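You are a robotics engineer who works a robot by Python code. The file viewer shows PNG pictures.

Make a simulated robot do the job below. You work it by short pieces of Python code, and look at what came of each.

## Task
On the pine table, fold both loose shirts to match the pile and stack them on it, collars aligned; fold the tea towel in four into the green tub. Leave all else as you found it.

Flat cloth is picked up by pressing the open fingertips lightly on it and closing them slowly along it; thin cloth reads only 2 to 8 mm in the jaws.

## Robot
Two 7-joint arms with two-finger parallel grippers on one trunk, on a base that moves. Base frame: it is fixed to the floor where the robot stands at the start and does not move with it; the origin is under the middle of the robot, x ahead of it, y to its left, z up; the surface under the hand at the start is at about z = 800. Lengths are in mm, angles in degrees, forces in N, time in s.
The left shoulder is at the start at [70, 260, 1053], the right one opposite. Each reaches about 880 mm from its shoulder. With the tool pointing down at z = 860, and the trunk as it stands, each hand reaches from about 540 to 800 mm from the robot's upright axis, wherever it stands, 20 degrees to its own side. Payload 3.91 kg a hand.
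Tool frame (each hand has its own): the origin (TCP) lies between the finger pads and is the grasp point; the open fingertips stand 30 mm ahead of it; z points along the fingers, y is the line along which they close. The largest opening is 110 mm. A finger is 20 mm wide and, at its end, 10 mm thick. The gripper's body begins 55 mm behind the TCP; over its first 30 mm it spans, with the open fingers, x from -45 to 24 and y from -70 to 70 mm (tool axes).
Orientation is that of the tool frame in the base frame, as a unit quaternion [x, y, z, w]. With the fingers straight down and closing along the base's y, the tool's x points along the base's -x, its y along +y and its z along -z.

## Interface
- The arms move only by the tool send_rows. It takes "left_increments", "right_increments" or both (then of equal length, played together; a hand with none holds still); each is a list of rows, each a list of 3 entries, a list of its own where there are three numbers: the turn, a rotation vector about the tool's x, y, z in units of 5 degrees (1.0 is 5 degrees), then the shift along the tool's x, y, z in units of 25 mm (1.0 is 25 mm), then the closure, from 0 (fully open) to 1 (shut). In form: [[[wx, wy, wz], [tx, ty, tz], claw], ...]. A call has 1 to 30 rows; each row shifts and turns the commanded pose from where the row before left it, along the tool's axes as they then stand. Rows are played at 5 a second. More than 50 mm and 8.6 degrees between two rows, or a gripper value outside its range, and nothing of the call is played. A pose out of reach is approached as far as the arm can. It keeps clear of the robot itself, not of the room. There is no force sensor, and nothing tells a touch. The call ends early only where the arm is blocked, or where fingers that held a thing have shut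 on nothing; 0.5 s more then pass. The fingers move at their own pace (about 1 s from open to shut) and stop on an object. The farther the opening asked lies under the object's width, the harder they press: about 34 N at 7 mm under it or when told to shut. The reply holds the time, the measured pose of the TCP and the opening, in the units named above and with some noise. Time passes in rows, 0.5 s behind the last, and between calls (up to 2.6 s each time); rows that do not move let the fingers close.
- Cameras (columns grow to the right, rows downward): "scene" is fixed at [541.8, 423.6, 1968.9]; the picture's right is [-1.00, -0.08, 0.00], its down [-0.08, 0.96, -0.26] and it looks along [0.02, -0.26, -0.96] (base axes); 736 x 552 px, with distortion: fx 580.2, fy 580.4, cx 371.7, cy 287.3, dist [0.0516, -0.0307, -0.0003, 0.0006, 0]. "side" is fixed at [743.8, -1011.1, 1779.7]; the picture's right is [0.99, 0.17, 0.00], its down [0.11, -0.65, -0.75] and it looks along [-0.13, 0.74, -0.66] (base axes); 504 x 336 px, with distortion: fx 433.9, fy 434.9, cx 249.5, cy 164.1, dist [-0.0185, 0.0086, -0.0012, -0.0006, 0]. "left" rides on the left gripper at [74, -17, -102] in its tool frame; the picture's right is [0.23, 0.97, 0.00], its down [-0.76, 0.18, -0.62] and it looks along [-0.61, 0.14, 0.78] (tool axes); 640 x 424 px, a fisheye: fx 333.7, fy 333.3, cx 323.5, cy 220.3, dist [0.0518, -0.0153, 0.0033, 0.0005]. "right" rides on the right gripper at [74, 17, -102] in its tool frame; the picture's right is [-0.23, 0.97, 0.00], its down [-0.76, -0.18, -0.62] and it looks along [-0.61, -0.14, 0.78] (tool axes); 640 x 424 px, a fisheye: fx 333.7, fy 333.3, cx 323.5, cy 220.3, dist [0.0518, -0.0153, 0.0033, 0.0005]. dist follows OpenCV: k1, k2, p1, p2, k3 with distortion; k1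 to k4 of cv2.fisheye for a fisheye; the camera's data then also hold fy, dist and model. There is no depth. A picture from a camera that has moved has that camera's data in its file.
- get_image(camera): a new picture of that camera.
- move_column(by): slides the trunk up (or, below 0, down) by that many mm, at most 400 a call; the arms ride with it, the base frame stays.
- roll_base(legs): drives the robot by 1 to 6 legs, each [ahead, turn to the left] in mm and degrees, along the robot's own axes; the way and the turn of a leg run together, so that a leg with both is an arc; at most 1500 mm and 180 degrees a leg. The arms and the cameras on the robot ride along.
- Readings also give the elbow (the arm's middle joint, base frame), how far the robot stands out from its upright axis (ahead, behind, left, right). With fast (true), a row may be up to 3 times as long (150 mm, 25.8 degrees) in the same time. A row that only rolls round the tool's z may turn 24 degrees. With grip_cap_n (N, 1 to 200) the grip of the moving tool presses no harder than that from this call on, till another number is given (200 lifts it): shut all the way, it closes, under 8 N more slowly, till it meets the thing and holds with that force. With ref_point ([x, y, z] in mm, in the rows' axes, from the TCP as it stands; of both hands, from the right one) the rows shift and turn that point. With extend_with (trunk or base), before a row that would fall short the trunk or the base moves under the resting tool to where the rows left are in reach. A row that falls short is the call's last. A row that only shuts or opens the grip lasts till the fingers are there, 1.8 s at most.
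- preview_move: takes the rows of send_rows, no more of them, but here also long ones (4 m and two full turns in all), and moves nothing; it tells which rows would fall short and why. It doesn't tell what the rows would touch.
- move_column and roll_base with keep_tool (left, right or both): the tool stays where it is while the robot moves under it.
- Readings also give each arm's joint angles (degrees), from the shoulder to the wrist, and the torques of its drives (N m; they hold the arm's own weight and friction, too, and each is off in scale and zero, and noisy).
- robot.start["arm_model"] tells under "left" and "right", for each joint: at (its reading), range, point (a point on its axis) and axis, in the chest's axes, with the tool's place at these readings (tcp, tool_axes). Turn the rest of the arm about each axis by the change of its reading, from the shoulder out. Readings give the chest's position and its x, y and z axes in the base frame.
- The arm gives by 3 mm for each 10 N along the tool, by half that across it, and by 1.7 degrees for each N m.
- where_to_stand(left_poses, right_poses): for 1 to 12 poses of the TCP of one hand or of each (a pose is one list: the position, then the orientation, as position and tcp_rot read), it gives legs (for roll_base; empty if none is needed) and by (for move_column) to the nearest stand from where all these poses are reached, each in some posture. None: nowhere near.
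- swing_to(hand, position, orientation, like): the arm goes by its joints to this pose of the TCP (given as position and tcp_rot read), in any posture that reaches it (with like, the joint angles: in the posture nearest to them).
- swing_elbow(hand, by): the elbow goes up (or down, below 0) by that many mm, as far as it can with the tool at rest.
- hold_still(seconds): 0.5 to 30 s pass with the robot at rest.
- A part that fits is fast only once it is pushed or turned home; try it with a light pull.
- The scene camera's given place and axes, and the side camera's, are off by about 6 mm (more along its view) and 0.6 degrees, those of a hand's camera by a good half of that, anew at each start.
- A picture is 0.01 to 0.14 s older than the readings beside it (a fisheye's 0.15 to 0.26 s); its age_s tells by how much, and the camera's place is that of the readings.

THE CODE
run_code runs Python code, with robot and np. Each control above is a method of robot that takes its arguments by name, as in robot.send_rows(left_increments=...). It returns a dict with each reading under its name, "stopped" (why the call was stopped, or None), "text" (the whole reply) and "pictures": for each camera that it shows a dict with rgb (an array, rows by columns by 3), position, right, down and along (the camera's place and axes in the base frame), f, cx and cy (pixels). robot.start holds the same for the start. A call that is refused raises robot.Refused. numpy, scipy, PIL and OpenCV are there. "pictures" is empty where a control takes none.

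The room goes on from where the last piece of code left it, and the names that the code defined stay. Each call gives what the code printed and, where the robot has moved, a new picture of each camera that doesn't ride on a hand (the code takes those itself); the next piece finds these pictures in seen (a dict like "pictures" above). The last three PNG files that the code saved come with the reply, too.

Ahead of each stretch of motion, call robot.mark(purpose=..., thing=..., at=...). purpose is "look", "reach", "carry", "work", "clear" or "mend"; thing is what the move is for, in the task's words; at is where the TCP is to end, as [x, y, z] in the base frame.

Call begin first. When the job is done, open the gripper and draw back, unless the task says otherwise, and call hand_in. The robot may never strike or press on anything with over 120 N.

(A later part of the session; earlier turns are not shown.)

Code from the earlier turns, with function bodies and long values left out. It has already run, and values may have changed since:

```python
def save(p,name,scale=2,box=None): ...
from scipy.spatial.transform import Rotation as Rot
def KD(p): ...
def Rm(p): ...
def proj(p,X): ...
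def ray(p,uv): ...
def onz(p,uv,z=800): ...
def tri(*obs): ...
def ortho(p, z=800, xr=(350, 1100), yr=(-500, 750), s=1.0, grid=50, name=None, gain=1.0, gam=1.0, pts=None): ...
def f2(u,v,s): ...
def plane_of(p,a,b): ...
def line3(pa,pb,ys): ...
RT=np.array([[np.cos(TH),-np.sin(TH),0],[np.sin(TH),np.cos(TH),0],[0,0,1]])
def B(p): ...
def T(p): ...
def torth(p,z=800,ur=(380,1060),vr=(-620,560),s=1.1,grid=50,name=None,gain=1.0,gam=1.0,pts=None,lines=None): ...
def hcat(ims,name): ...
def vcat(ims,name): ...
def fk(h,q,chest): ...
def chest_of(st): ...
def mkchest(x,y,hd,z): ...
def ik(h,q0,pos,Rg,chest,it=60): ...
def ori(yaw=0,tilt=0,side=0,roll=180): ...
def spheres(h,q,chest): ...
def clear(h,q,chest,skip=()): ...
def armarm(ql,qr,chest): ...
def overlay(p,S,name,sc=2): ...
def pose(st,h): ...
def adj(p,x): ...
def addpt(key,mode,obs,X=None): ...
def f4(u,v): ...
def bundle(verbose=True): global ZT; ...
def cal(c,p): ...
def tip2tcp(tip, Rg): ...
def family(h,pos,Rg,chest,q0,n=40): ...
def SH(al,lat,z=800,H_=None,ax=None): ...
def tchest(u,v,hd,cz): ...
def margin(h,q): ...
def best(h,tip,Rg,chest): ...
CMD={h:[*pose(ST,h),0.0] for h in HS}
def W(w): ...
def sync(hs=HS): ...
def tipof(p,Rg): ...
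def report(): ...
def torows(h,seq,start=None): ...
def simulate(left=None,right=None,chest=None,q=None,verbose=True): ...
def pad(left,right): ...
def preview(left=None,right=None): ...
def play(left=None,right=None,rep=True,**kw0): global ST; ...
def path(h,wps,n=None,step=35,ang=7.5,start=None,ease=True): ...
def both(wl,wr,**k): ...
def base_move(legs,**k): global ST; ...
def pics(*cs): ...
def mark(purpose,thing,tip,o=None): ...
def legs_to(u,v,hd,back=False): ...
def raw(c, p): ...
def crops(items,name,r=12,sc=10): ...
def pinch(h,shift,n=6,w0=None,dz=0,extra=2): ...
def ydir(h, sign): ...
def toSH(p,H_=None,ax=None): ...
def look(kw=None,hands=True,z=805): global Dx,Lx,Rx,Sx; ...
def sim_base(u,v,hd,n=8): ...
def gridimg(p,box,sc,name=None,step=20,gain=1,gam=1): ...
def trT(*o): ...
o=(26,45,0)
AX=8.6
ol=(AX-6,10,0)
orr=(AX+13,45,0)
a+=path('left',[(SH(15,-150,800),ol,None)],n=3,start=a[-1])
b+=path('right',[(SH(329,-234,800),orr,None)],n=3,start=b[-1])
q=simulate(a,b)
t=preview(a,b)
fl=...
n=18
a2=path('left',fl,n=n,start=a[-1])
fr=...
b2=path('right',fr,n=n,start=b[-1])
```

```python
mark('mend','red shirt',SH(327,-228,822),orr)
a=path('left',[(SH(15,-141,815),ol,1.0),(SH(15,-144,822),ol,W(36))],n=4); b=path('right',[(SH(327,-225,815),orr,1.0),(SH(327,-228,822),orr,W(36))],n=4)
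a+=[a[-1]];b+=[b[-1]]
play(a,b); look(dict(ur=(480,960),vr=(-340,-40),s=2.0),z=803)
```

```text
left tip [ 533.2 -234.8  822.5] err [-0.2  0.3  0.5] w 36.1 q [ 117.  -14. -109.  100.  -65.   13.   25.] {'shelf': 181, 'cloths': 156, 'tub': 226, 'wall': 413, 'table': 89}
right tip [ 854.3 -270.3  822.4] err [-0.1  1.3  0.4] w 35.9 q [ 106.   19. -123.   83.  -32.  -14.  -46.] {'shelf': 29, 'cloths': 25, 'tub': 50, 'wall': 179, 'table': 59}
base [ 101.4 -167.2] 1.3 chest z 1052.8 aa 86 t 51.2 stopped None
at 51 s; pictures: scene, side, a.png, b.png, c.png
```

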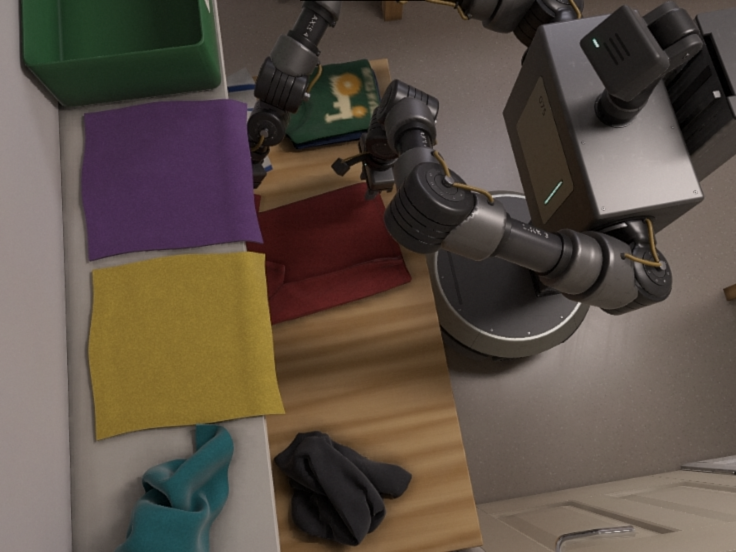

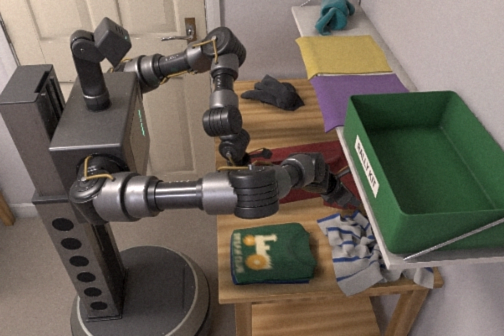

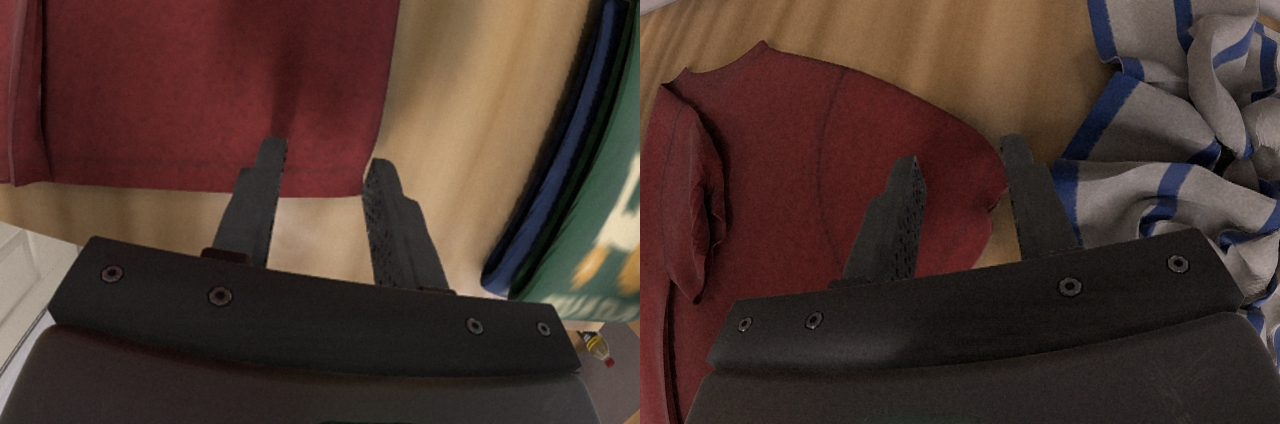

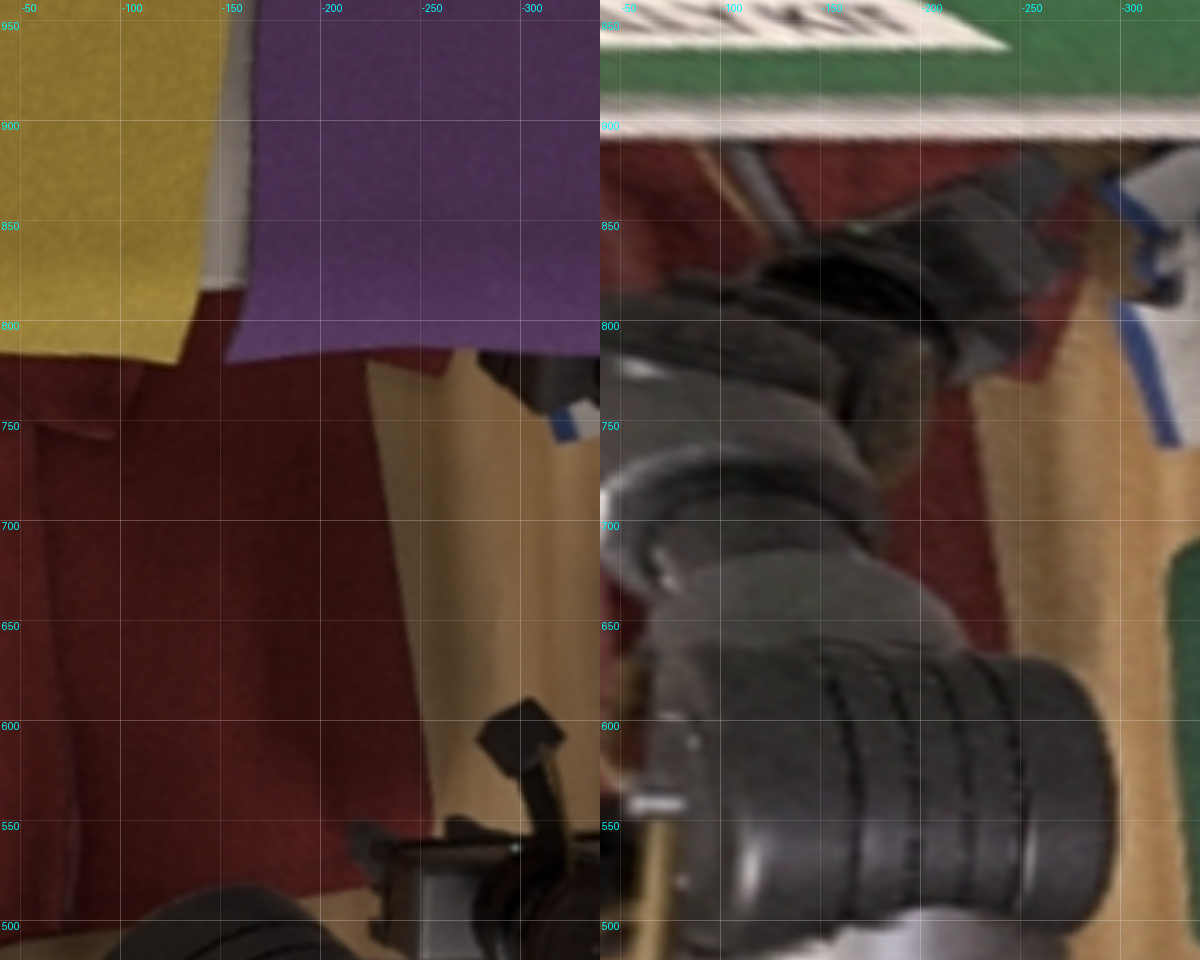

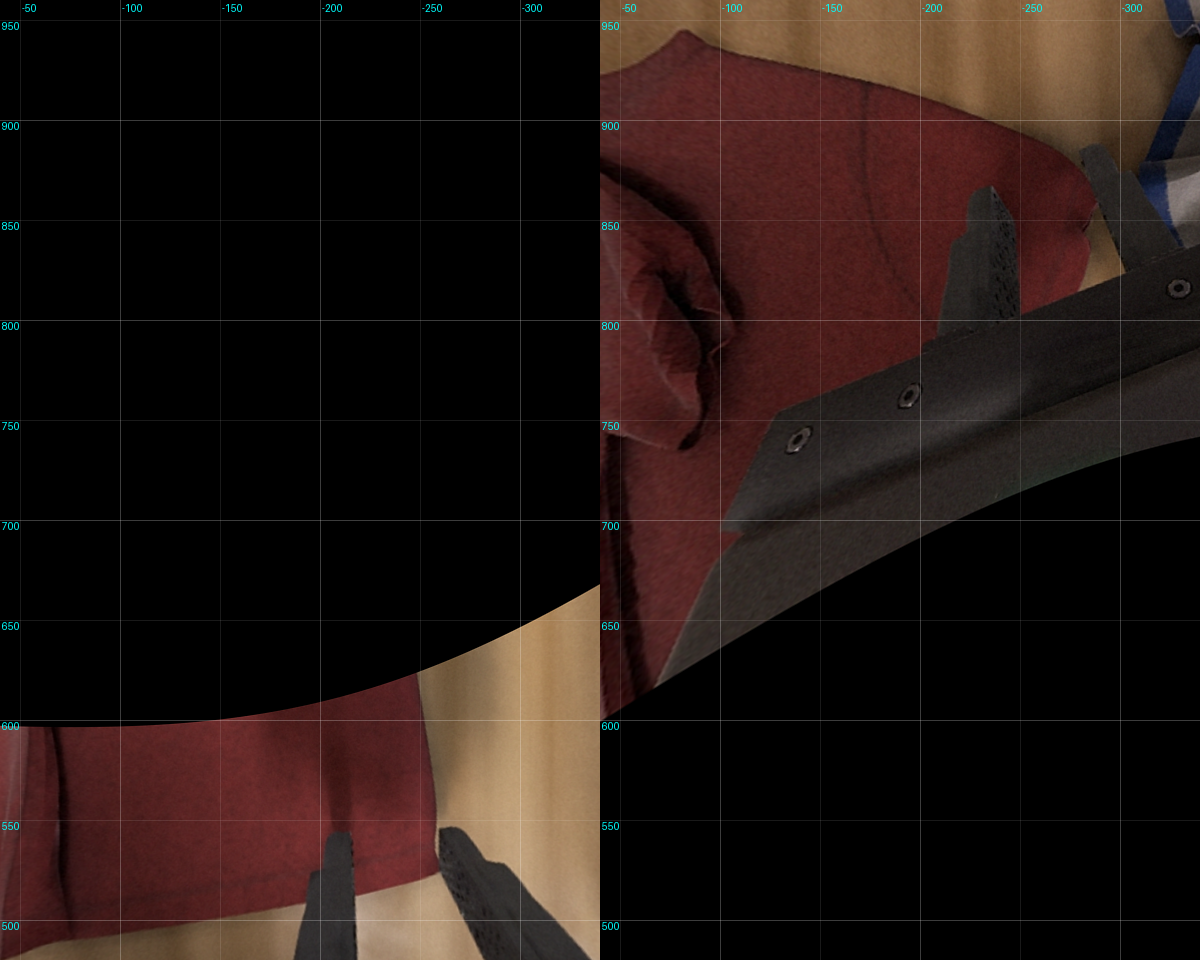

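```python
a=path('left',[(SH(16,-141,800),ol,W(36))],n=5); b=path('right',[(SH(324,-221,800),orr,W(36))],n=5)
a+=[a[-1]];b+=[b[-1]]
mark('mend','red shirt',SH(321,-207,800),orr); play(a,b,rep=False)
play(pinch('left',ydir('left',1)*15),pinch('right',ydir('right',1)*15)); look()
```

```text
left tip [ 533.2 -217.5  802.2] err [-0.2 -0.3  2.2] w 3.9 q [ 115.  -12. -111.  103.  -63.    9.   26.] {'shelf': 188, 'cloths': 159, 'tub': 239, 'wall': 414, 'table': 68}
right tip [ 844.8 -250.6  802.5] err [-0.3  0.5  2.4] w 3.4 q [ 103.   18. -123.   84.  -32.  -18.  -44.] {'shelf': 47, 'cloths': 32, 'tub': 70, 'wall': 189, 'table': 39}
base [ 101.4 -167.2] 1.3 chest z 1052.2 aa 77 t 54.2 stopped None
at 54 s; pictures: scene, side, a.png, b.png, c.png
```

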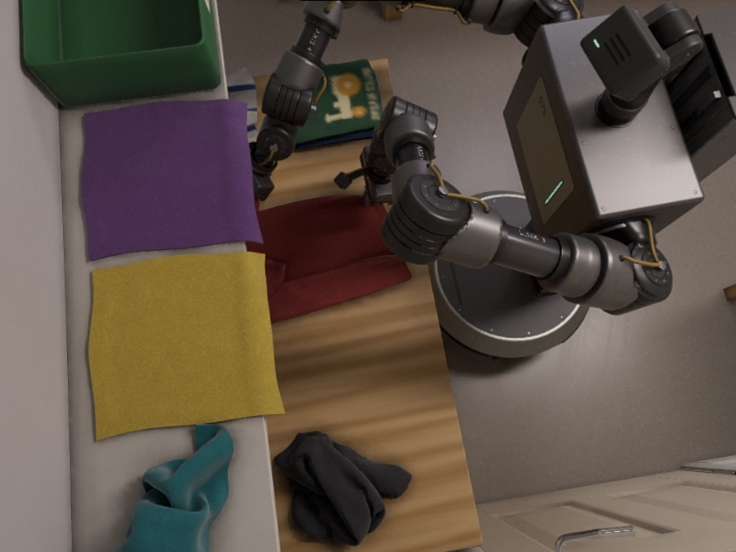

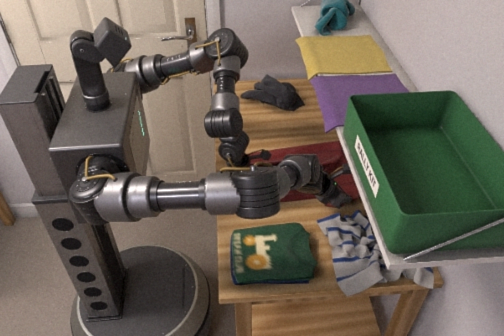

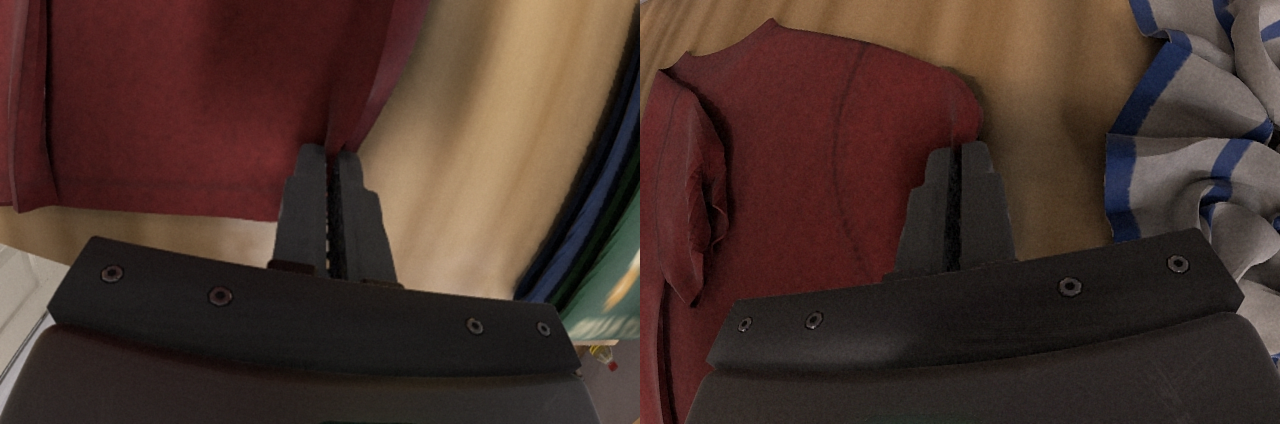

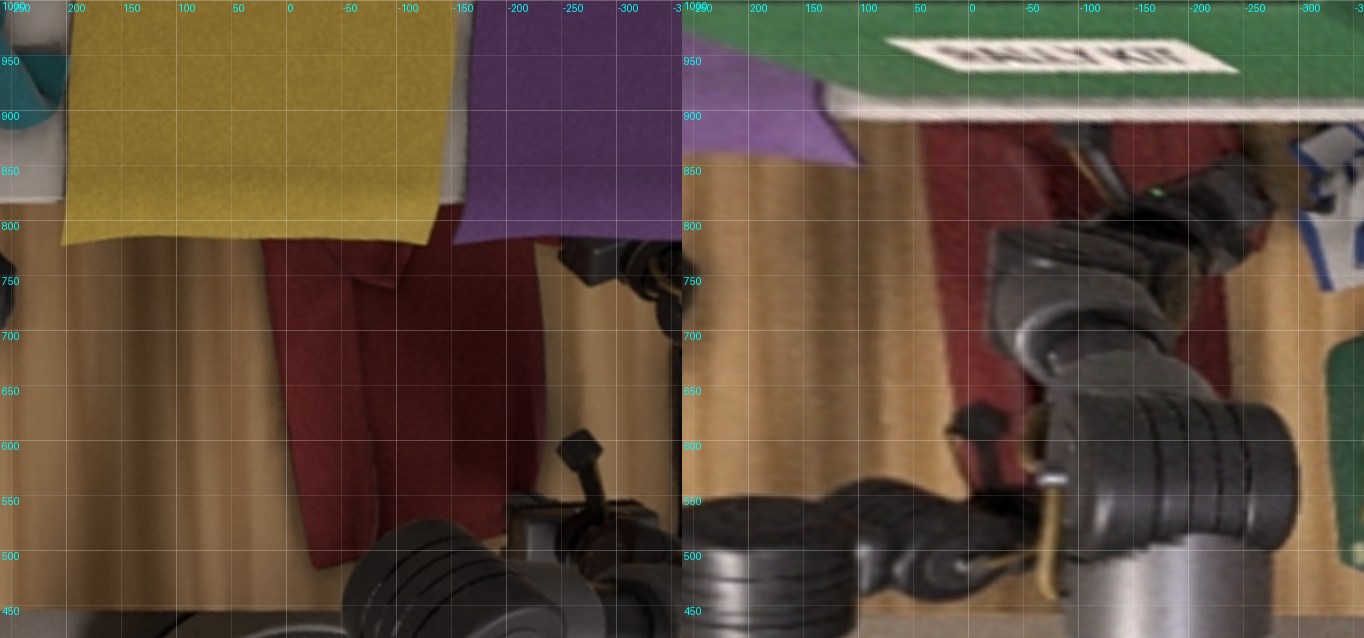

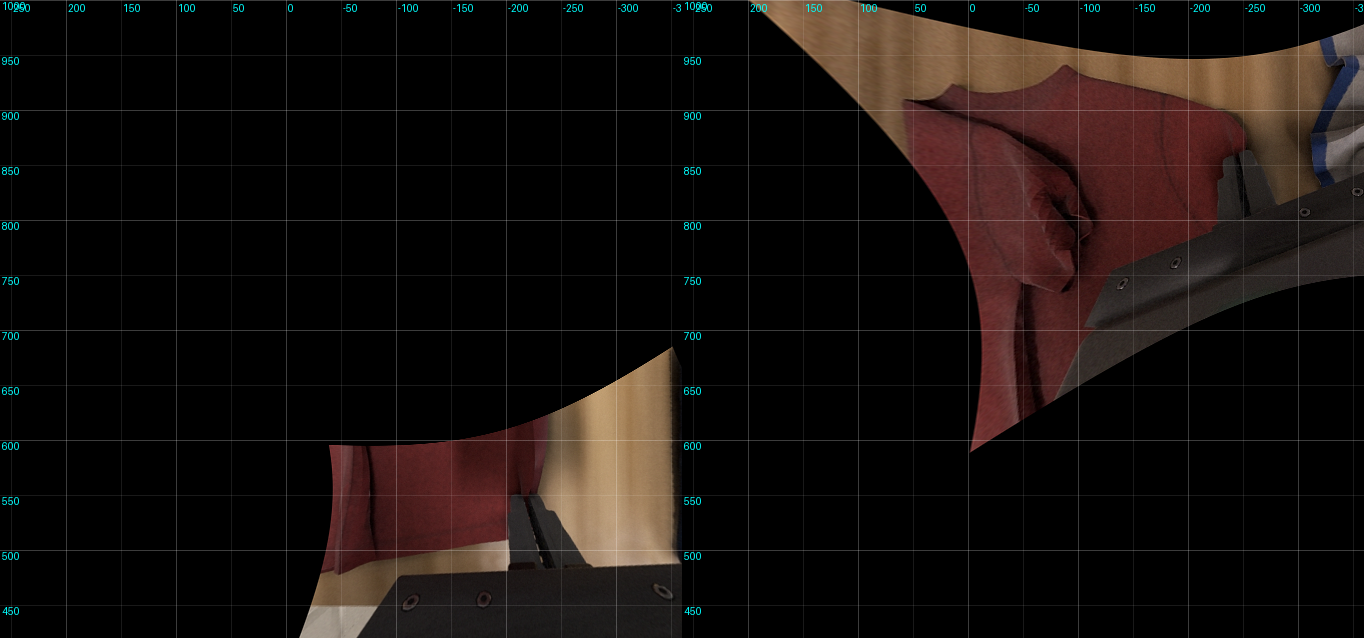

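```python
H=np.array([496.,-106]);AX=9.1
fl=[(SH(19,-108,824),(AX-6,12,0),1),(SH(19,-90,843),(AX-4,14,-8),1),(SH(19,-68,846),(AX-2,15,-18),1),(SH(19,-56,835),(AX,15,-28),1),(SH(19,-66,813),(AX,15,-35),1)]
fr=[(SH(321,-183,838),(AX+14,54,0),1),(SH(321,-138,868),(AX+17,60,0),1),(SH(321,-75,876),(AX+19,60,0),1),(SH(321,-12,860),(AX+20,55,0),1),(SH(321,17,824),(AX+20,47,0),1)]
a,b=both(fl,fr,step=22); simulate(a,b); t=preview(a,b)
if t=='every row is in reach':
    mark('work','red shirt',SH(321,17,824),(AX+20,47)); play(a,b); look()
```

```text
n 15 {'l.table': (31, 14), 'l.marg': (11, 0), 'r.shelf': (49, 0), 'r.cloths': (32, 12), 'r.table': (46, 0), 'r.marg': (17, 14), 'aa': (62, 10)} {'left': array([ 104.,   17., -107.,  133.,  -48.,  -29.,   30.]), 'right': array([ 101.,   -6., -115.,   69.,  -38.,  -16.,  -40.])}
preview: every row is in reach
left tip [ 525.1 -166.8  812.7] err [-0.1  1.4 -0.3] w 3.9 q [ 104.   18. -107.  133.  -49.  -30.   30.] {'shelf': 155, 'cloths': 125, 'tub': 341, 'wall': 429, 'table': 31}
right tip [809.9 -36.9 824.2] err [-0.4  1.6  0.2] w 3.1 q [ 102.   -6. -116.   69.  -38.  -16.  -40.] {'shelf': 60, 'cloths': 32, 'tub': 140, 'wall': 223, 'table': 59}
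base [ 101.4 -167.2] 1.3 chest z 1052.2 aa 67 t 57.7 stopped None
at 58 s; pictures: scene, side, a.png, b.png, c.png
```

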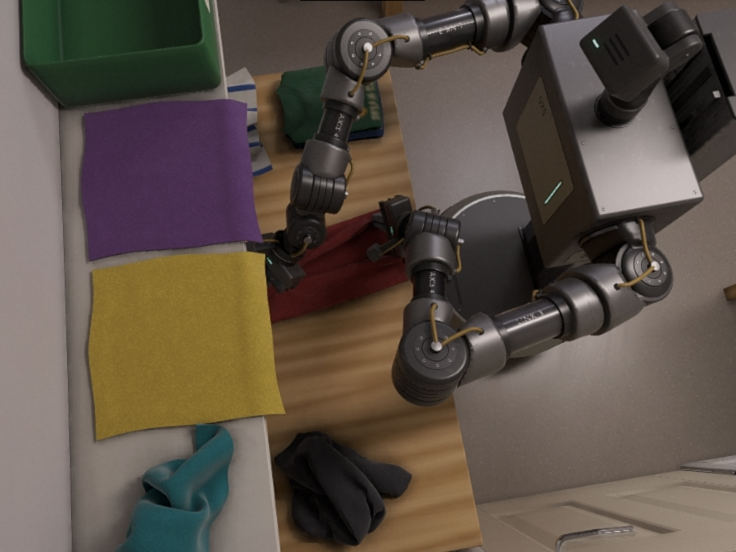

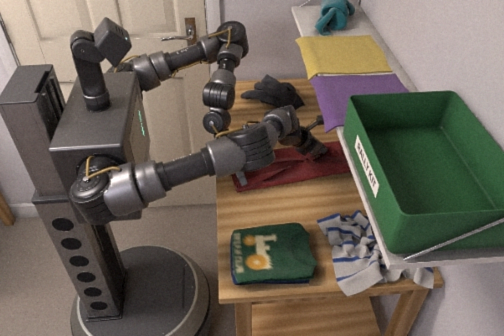

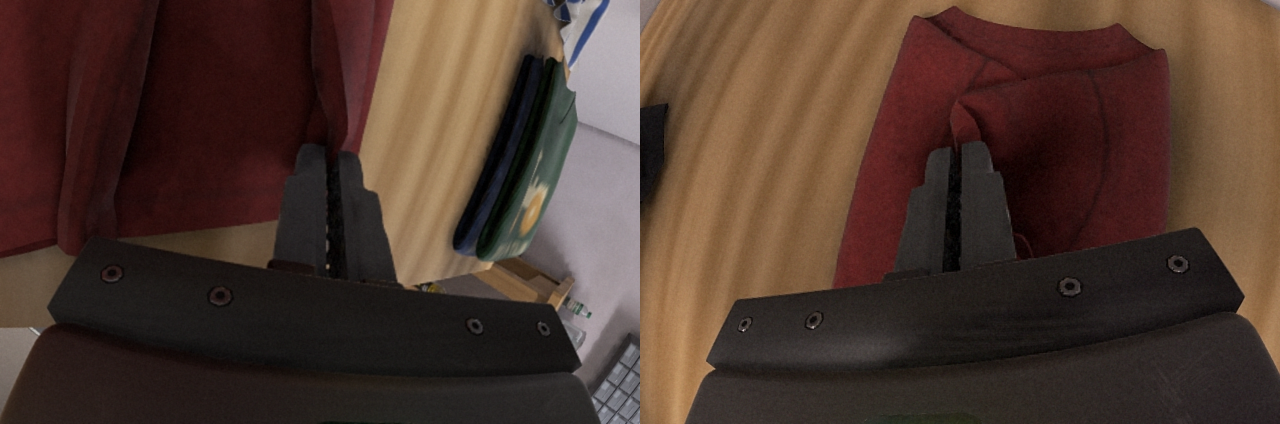

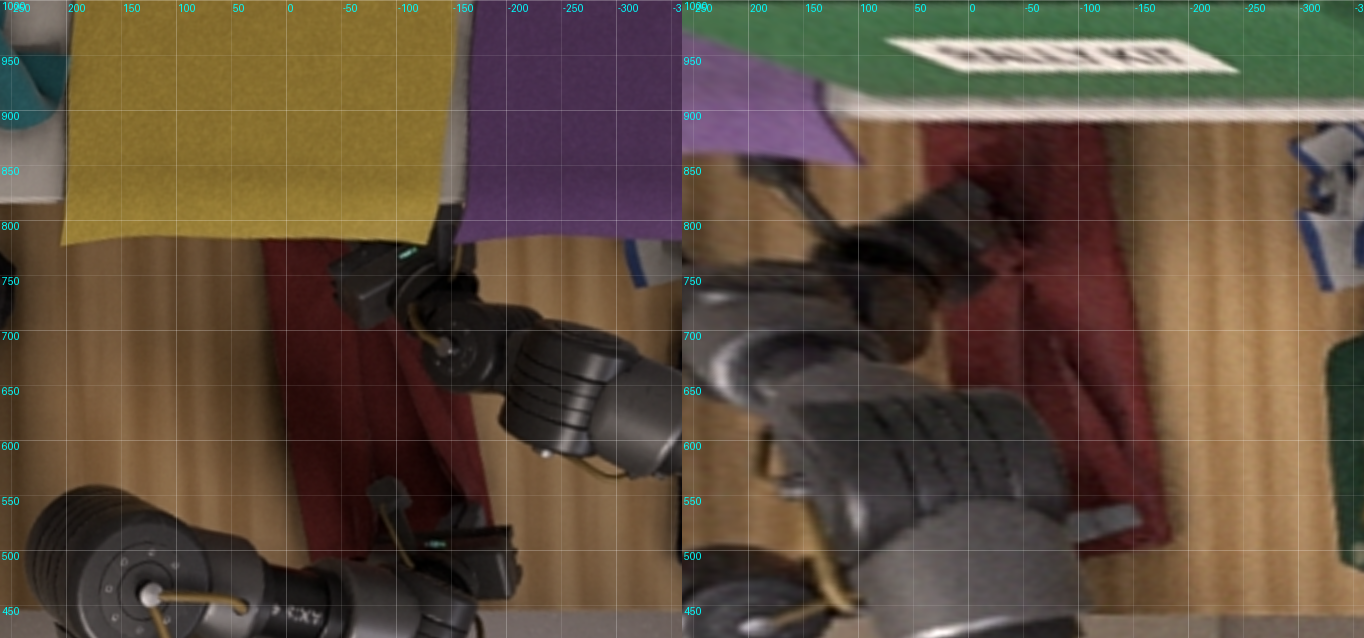

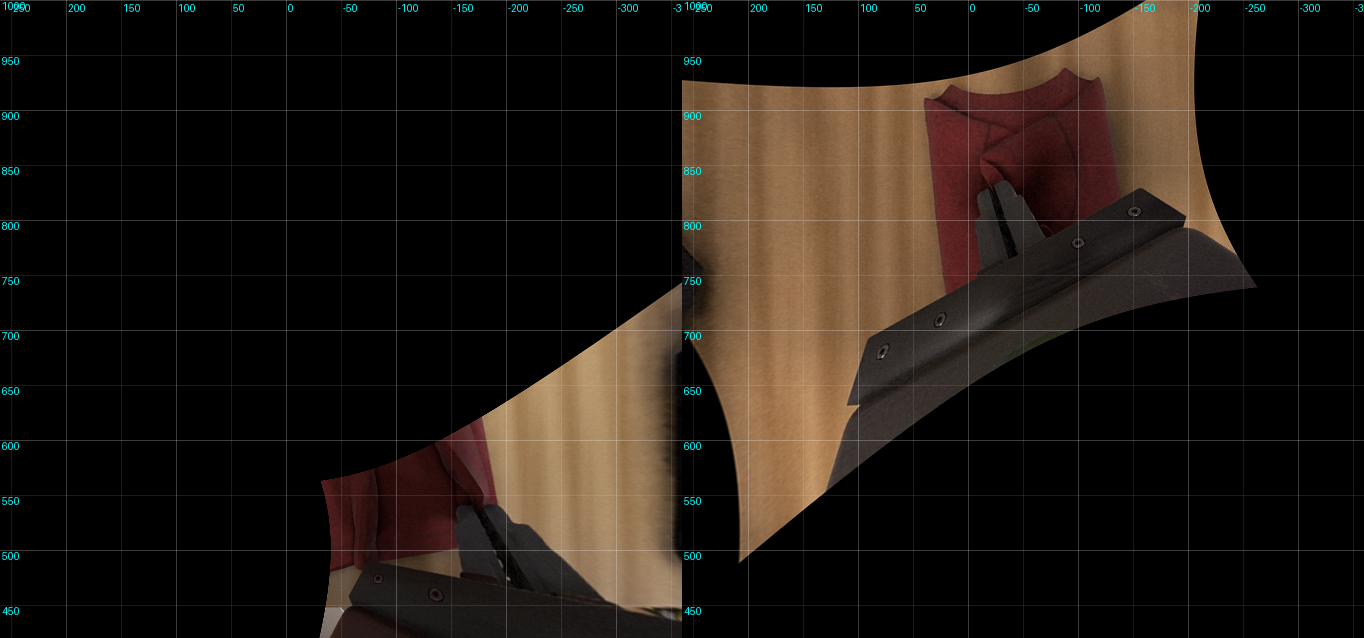

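```python
ol=(AX,15,-35); orr=(AX+20,47,0)
a=path('left',[(SH(19,-71,812),ol,1)],n=3); b=path('right',[(SH(321,4,819),orr,1)],n=3)
def opn(s,w,n=3): return [(s[0],s[1],W(w))]*n
a+=opn(a[-1],26);b+=opn(b[-1],30)
a2,b2=path('left',[(SH(16,-55,850),(AX,15,-25),None)],n=4,start=a[-1]),path('right',[(SH(295,-5,862),(AX+20,49,0),None)],n=4,start=b[-1])
a+=a2;b+=b2; simulate(a,b)
mark('clear','red shirt',SH(295,-5,862),orr); play(a,b); look()
hcat([gridimg(Lx,(150,0,450,260),2.3,gain=1.5),gridimg(Rx,(200,0,520,260),2.3,gain=1.5)],'a.png')
```

```text
n 10 {'l.table': (30, 0), 'l.marg': (11, 0), 'r.shelf': (56, 9), 'r.cloths': (32, 0), 'r.table': (53, 2), 'r.marg': (17, 0), 'aa': (42, 9)} {'left': array([ 115.,   12., -106.,  132.,  -56.,  -15.,   40.]), 'right': array([ 107.,   -0., -114.,   82.,  -41.,  -21.,  -35.])}
left tip [ 520.6 -156.9  850.3] err [0.2 0.8 0.3] w 25.7 q [ 115.   12. -105.  132.  -56.  -15.   40.] {'shelf': 182, 'cloths': 153, 'tub': 318, 'wall': 445, 'table': 84}
right tip [787.9 -62.9 862.5] err [-0.2  1.4  0.5] w 30.2 q [ 106.   -0. -113.   82.  -41.  -21.  -36.] {'shelf': 55, 'cloths': 42, 'tub': 137, 'wall': 247, 'table': 93}
base [ 101.4 -167.2] 1.3 chest z 1052.2 aa 41 t 60.7 stopped None
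at 61 s; pictures: scene, side, b.png, c.png, a.png
```

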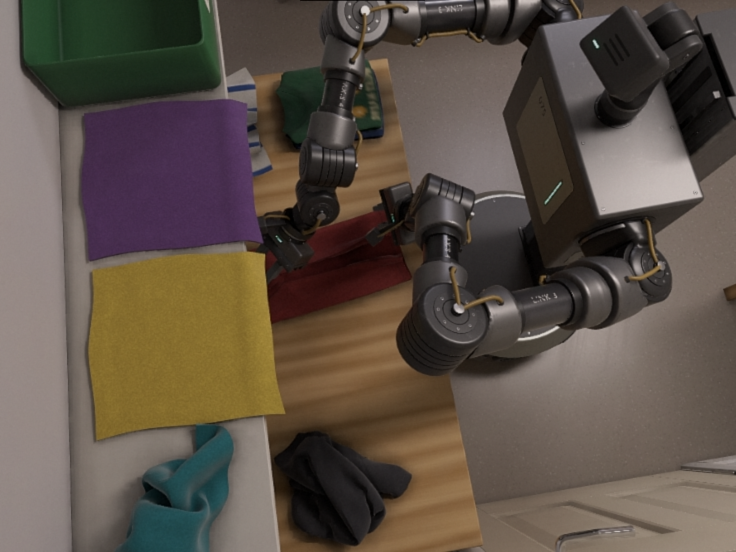

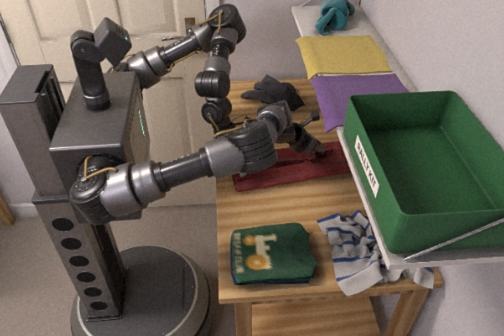

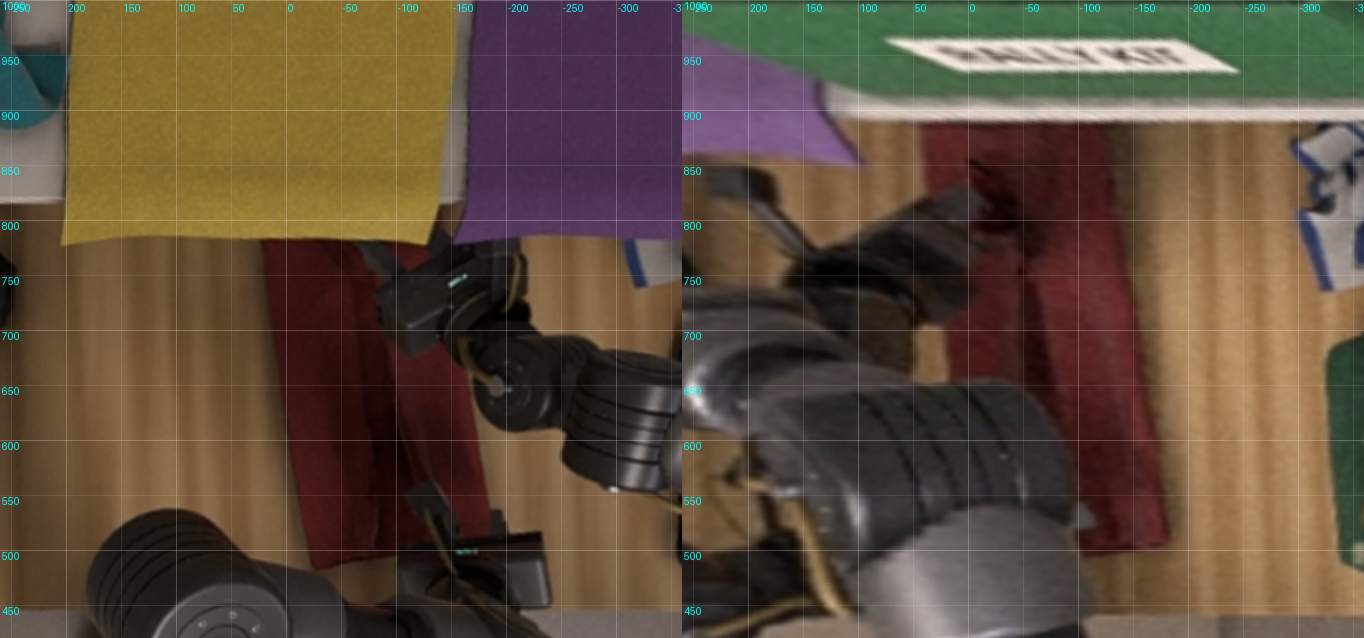

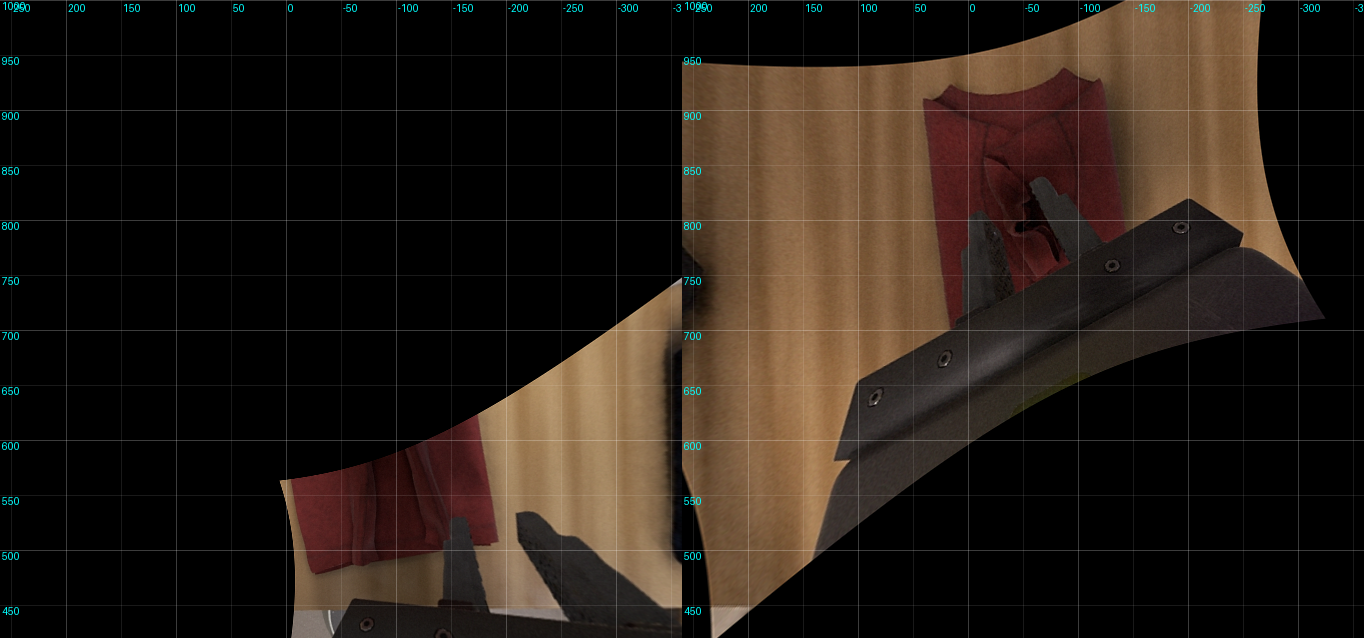

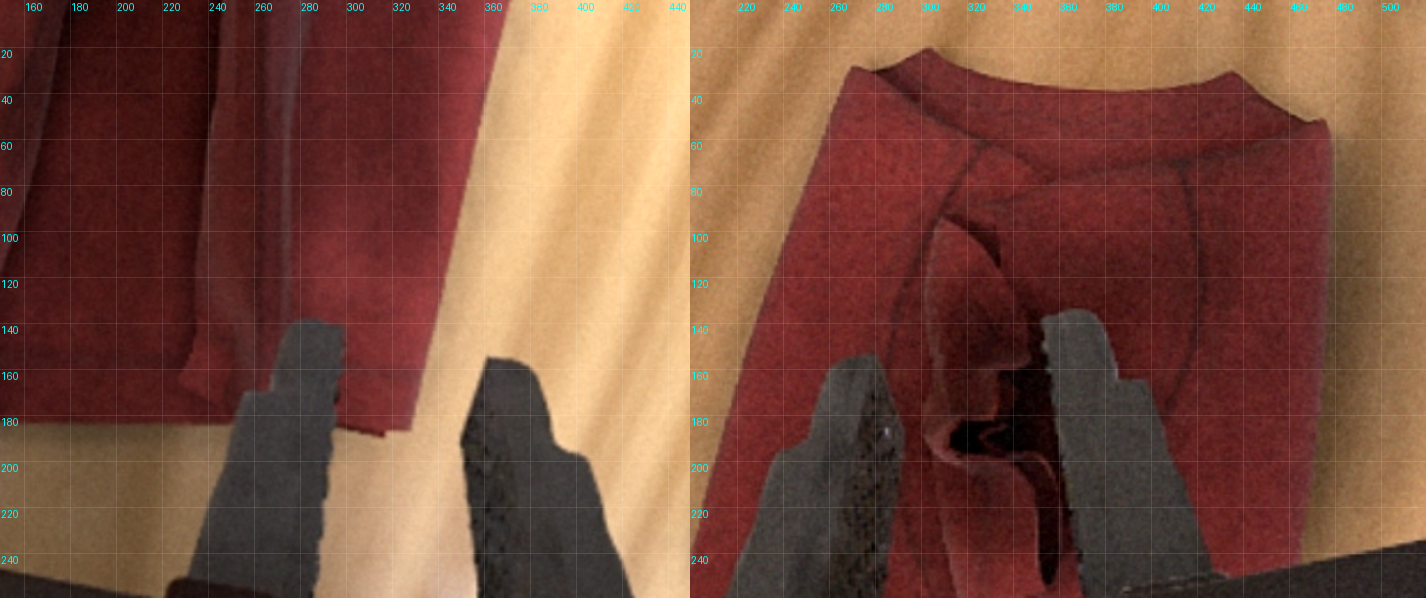

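```python
def orh(h,yaw=0,lean=20,pitch=0):
    # closing axis along u (turned by yaw); body leans outward by lean; pitch>0: fingers point away from the robot
    s=1 if h=='left' else -1
    base=RT.T@ori(90*s,-lean,0,180)
    return RT@Rot.from_euler('z',yaw,degrees=True).as_matrix()@Rot.from_euler('y',-pitch,degrees=True).as_matrix()@base
o=(AX+18,46,0)
b=path('right',[((797,-90,858),o,W(18)),((803,-100,838),o,W(14)),((803,-96,821),o,None)],step=15)
b+=path('right',[((800,-45,821),o,None),((797,-8,824),o,None),((793,0,845),o,None)],step=10,start=b[-1])
a=path('left',[((512,-100,868),(40,5,-15),W(36)),(SH(22,62,855),orh('left',AX),W(40))],n=len(b)-4)
a,b=pad(a,b); q=simulate(a,b); t=preview(a,b)
b2=path('right',[((740,-70,890),(10,40,0),W(30)),((620,-150,890),(-35,15,8),W(36)),(SH(22,-62,850),orh('right',AX),W(40))],start=b[-1])
q=simulate([a[-1]],b2,q=q)
ch=tchest(-70,-171,1.3,1053)
for u,z,pitch in((345,812,0),(400,900,10),(520,950,5),(640,900,0),(700,815,0),(700,815,-15)):
    for h,v in(('left',-35),('right',-158)):
        Rg=orh(h,6,20,pitch); q[h],e=ik(h,q[h],tip2tcp((u,v,z),Rg),Rg,ch); print(u,z,h,round(e*200),np.round(q[h]),clear(h,q[h],ch))
    print(armarm(q['left'],q['right'],ch))
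```

```text
n 20 {'l.marg': (11, 1), 'r.shelf': (55, 0), 'r.cloths': (27, 3), 'r.table': (56, 5), 'r.marg': (11, 16), 'aa': (36, 17)} {'left': array([ 116.,   32., -106.,  132.,  -54.,    8.,  111.]), 'right': array([ 103.,  -12., -113.,   65.,  -45.,  -15.,  -36.])}
preview: every row is in reach
n 21 {'l.marg': (12, 0), 'r.shelf': (33, 3), 'r.cloths': (20, 3), 'r.marg': (2, 11), 'aa': (32, 6)} {'left': array([ 116.,   32., -106.,  132.,  -54.,    8.,  111.]), 'right': array([ 99.,  16., -85., 116., -72.,  10.,  95.])}
345 812 left 0 [ 110.   33. -110.  130.  -53.    4.  102.] {'shelf': 362, 'cloths': 332, 'tub': 489, 'wall': 605, 'table': 91}
345 812 right 0 [ 95.  14. -88. 117. -71.   3. 100.] {'shelf': 298, 'cloths': 309, 'tub': 304, 'wall': 572, 'table': 89}
83
400 900 left 0 [ 121.   33. -106.  125.  -57.    9.   99.] {'shelf': 306, 'cloths': 276, 'tub': 431, 'wall': 568, 'table': 176}
400 900 right 0 [105.  15. -84. 113. -74.   6.  96.] {'shelf': 303, 'cloths': 273, 'tub': 315, 'wall': 565, 'table': 176}
83
520 950 left 0 [ 121.   23. -110.   89.  -60.   30.   77.] {'shelf': 169, 'cloths': 139, 'tub': 339, 'wall': 439, 'table': 215}
520 950 right 0 [111.   8. -91.  73. -77.  24.  66.] {'shelf': 166, 'cloths': 136, 'tub': 223, 'wall': 436, 'table': 215}
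83
640 900 left 0 [ 110.    0. -134.   36.  -56.   61.   56.] {'shelf': 66, 'cloths': 36, 'tub': 304, 'wall': 310, 'table': 169}
640 900 right 9 [ 107.  -14. -144.   24.  -39.   74.   70.] {'shelf': 63, 'cloths': 33, 'tub': 102, 'wall': 312, 'table': 170}
82
700 815 left 33 [  94.   -7. -144.   10.  -39.   74.   65.] {'shelf': 58, 'cloths': 34, 'tub': 314, 'wall': 274, 'table': 90}
700 815 right 67 [  94.  -14. -144.   12.  -21.   76.   81.] {'shelf': 62, 'cloths': 36, 'tub': 112, 'wall': 291, 'table': 97}
66
700 815 left 69 [  94.   -2. -145.   15.  -18.   82.   89.] {'shelf': 55, 'cloths': 33, 'tub': 330, 'wall': 278, 'table': 82}
700 815 right 111 [  97.  -10. -144.   20.    0.   84.  105.] {'shelf': 59, 'cloths': 31, 'tub': 101, 'wall': 313, 'table': 104}
71
at 61 s; pictures: scene, side
```

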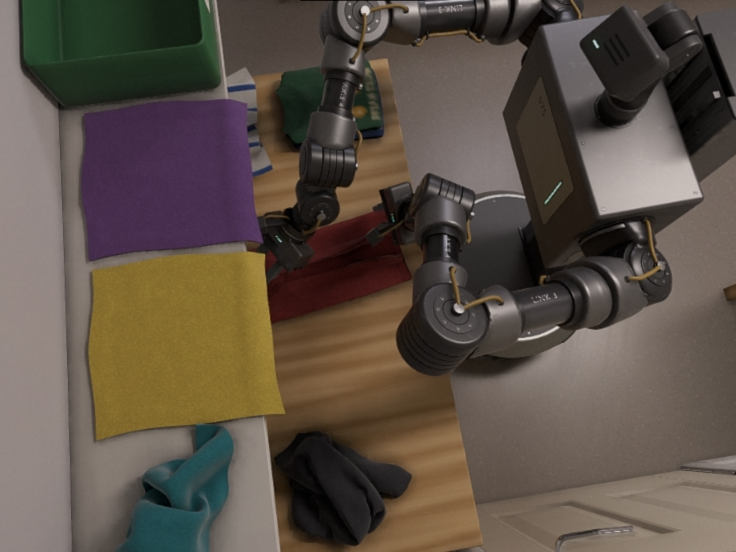

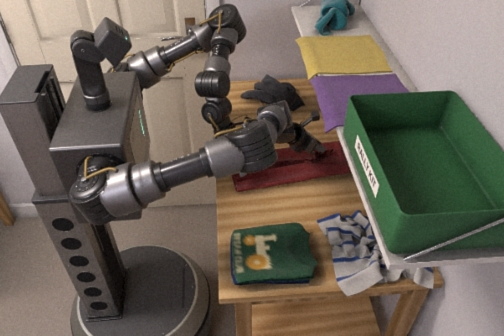

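```python
mark('work','red shirt',(797,-8,824),o); play(a,b); look()
hcat([gridimg(Lx,(150,0,450,260),2.3,gain=1.5),gridimg(Rx,(200,0,520,260),2.3,gain=1.5)],'a.png')
```

```text
left tip [508.6 -39.9 855.3] err [0.8 1.4 0.3] w 40.8 q [ 116.   32. -108.  132.  -53.    8.  110.] {'shelf': 209, 'cloths': 179, 'tub': 369, 'wall': 442, 'table': 124}
right tip [792.7   1.2 845.1] err [-0.3  1.2  0.1] w 14.3 q [ 103.  -12. -112.   65.  -45.  -16.  -36.] {'shelf': 70, 'cloths': 41, 'tub': 152, 'wall': 241, 'table': 80}
base [ 101.4 -167.2] 1.3 chest z 1052.5 aa 38 t 65.3 stopped None
at 65 s; pictures: scene, side, b.png, c.png, a.png
```

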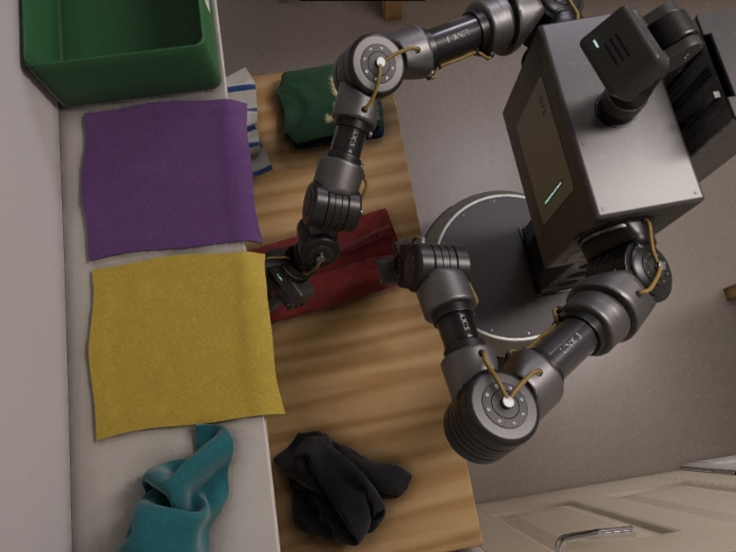

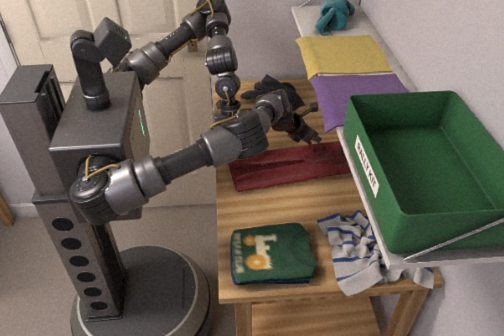

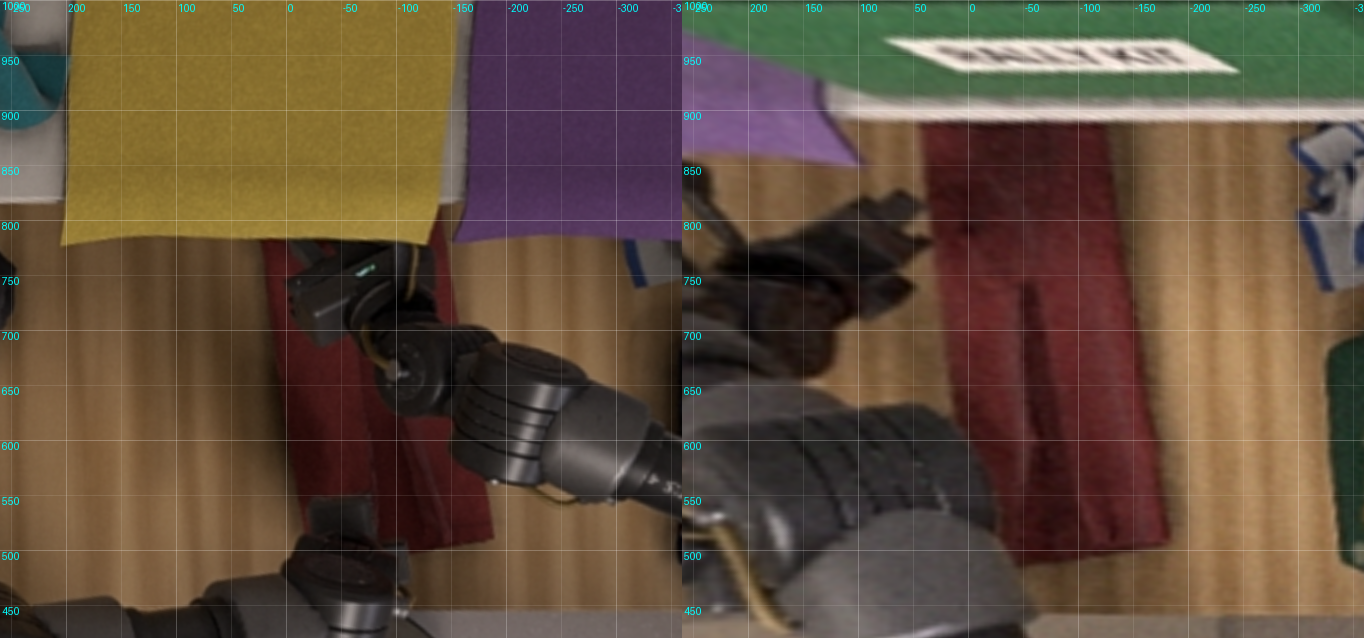

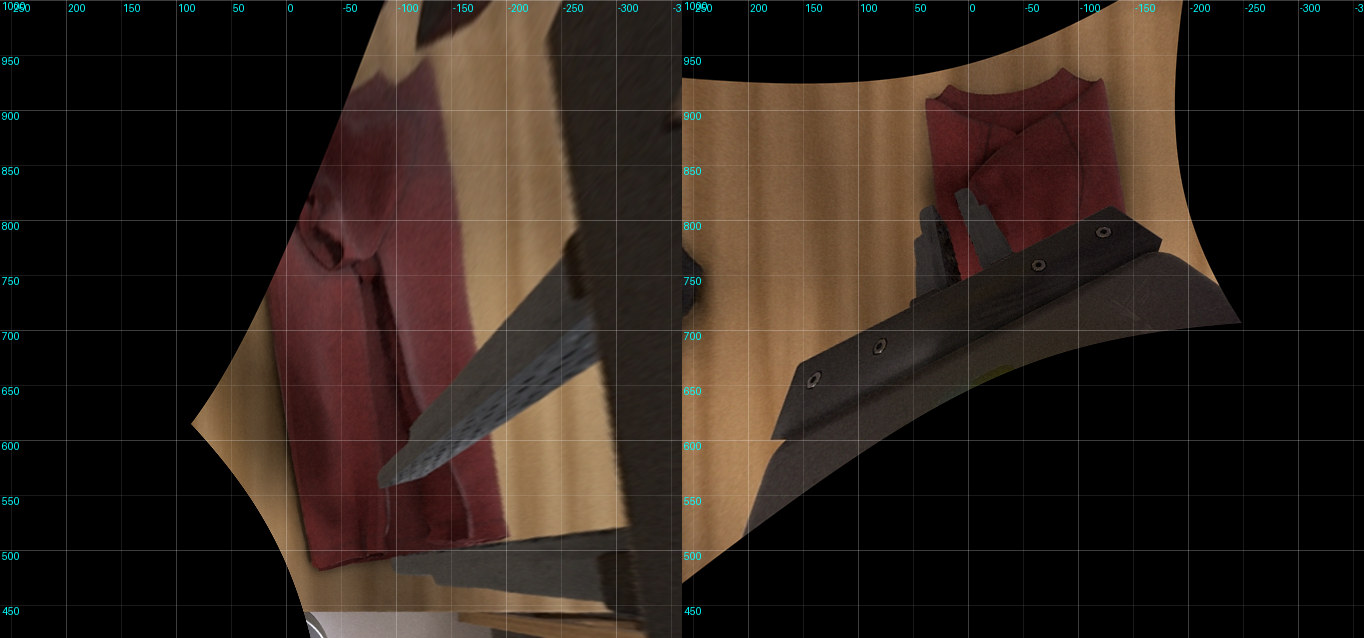

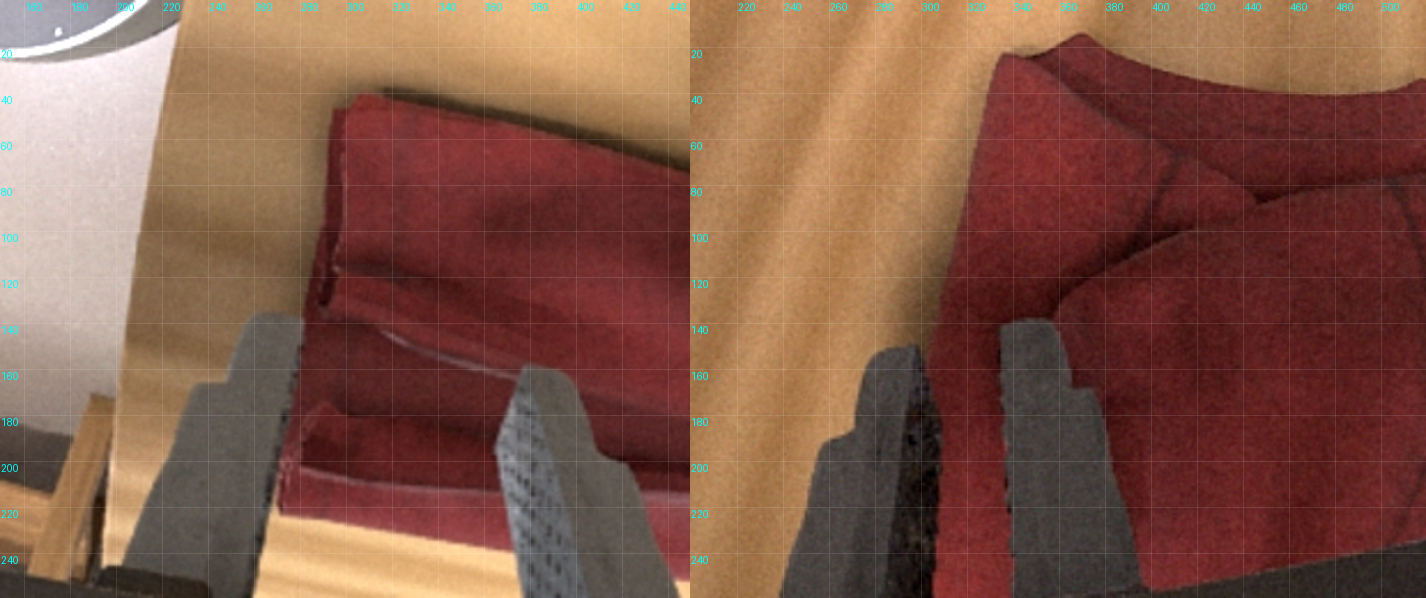

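```python
H=np.array([495.,-107]);AX=9.0
b=path('right',[((745,-70,880),(12,42,0),W(30)),((640,-150,885),(-35,18,8),W(36)),(SH(26,-66,850),orh('right',AX),W(42)),(SH(25,-66,815),orh('right',AX),W(42))])
a=[tuple(CMD['left'])]*(len(b)-4); a+=path('left',[(SH(25,66,815),orh('left',AX),W(42))],n=4)
a+=path('left',[(SH(25,66,802),orh('left',AX),None)],n=3,start=a[-1]); b+=path('right',[(SH(25,-66,802),orh('right',AX),None)],n=3,start=b[-1])
simulate(a,b); t=preview(a,b)
if t=='every row is in reach':
    mark('reach','red shirt',SH(25,-66,802)); play(a,b); look()
```

```text
n 25 {'l.marg': (12, 0), 'r.shelf': (43, 2), 'r.cloths': (30, 3), 'r.marg': (3, 8), 'aa': (36, 6)} {'left': array([ 110.,   31., -111.,  132.,  -52.,    0.,  107.]), 'right': array([ 95.,  17., -89., 115., -70.,   4.,  92.])}
preview: every row is in reach
left tip [509.6 -37.4 804.2] err [0.3 0.6 2.2] w 40.8 q [ 109.   32. -110.  131.  -53.    0.  107.] {'shelf': 198, 'cloths': 168, 'tub': 390, 'wall': 441, 'table': 74}
right tip [ 530.1 -167.1  804.3] err [0.1 1.  2.3] w 41.6 q [ 102.   16. -100.  116.  -59.    7.   94.] {'shelf': 136, 'cloths': 126, 'tub': 140, 'wall': 410, 'table': 73}
base [ 101.4 -167.2] 1.3 chest z 1052.9 aa 92 t 70.8 stopped None
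at 71 s; pictures: scene, side, a.png, b.png, c.png
```

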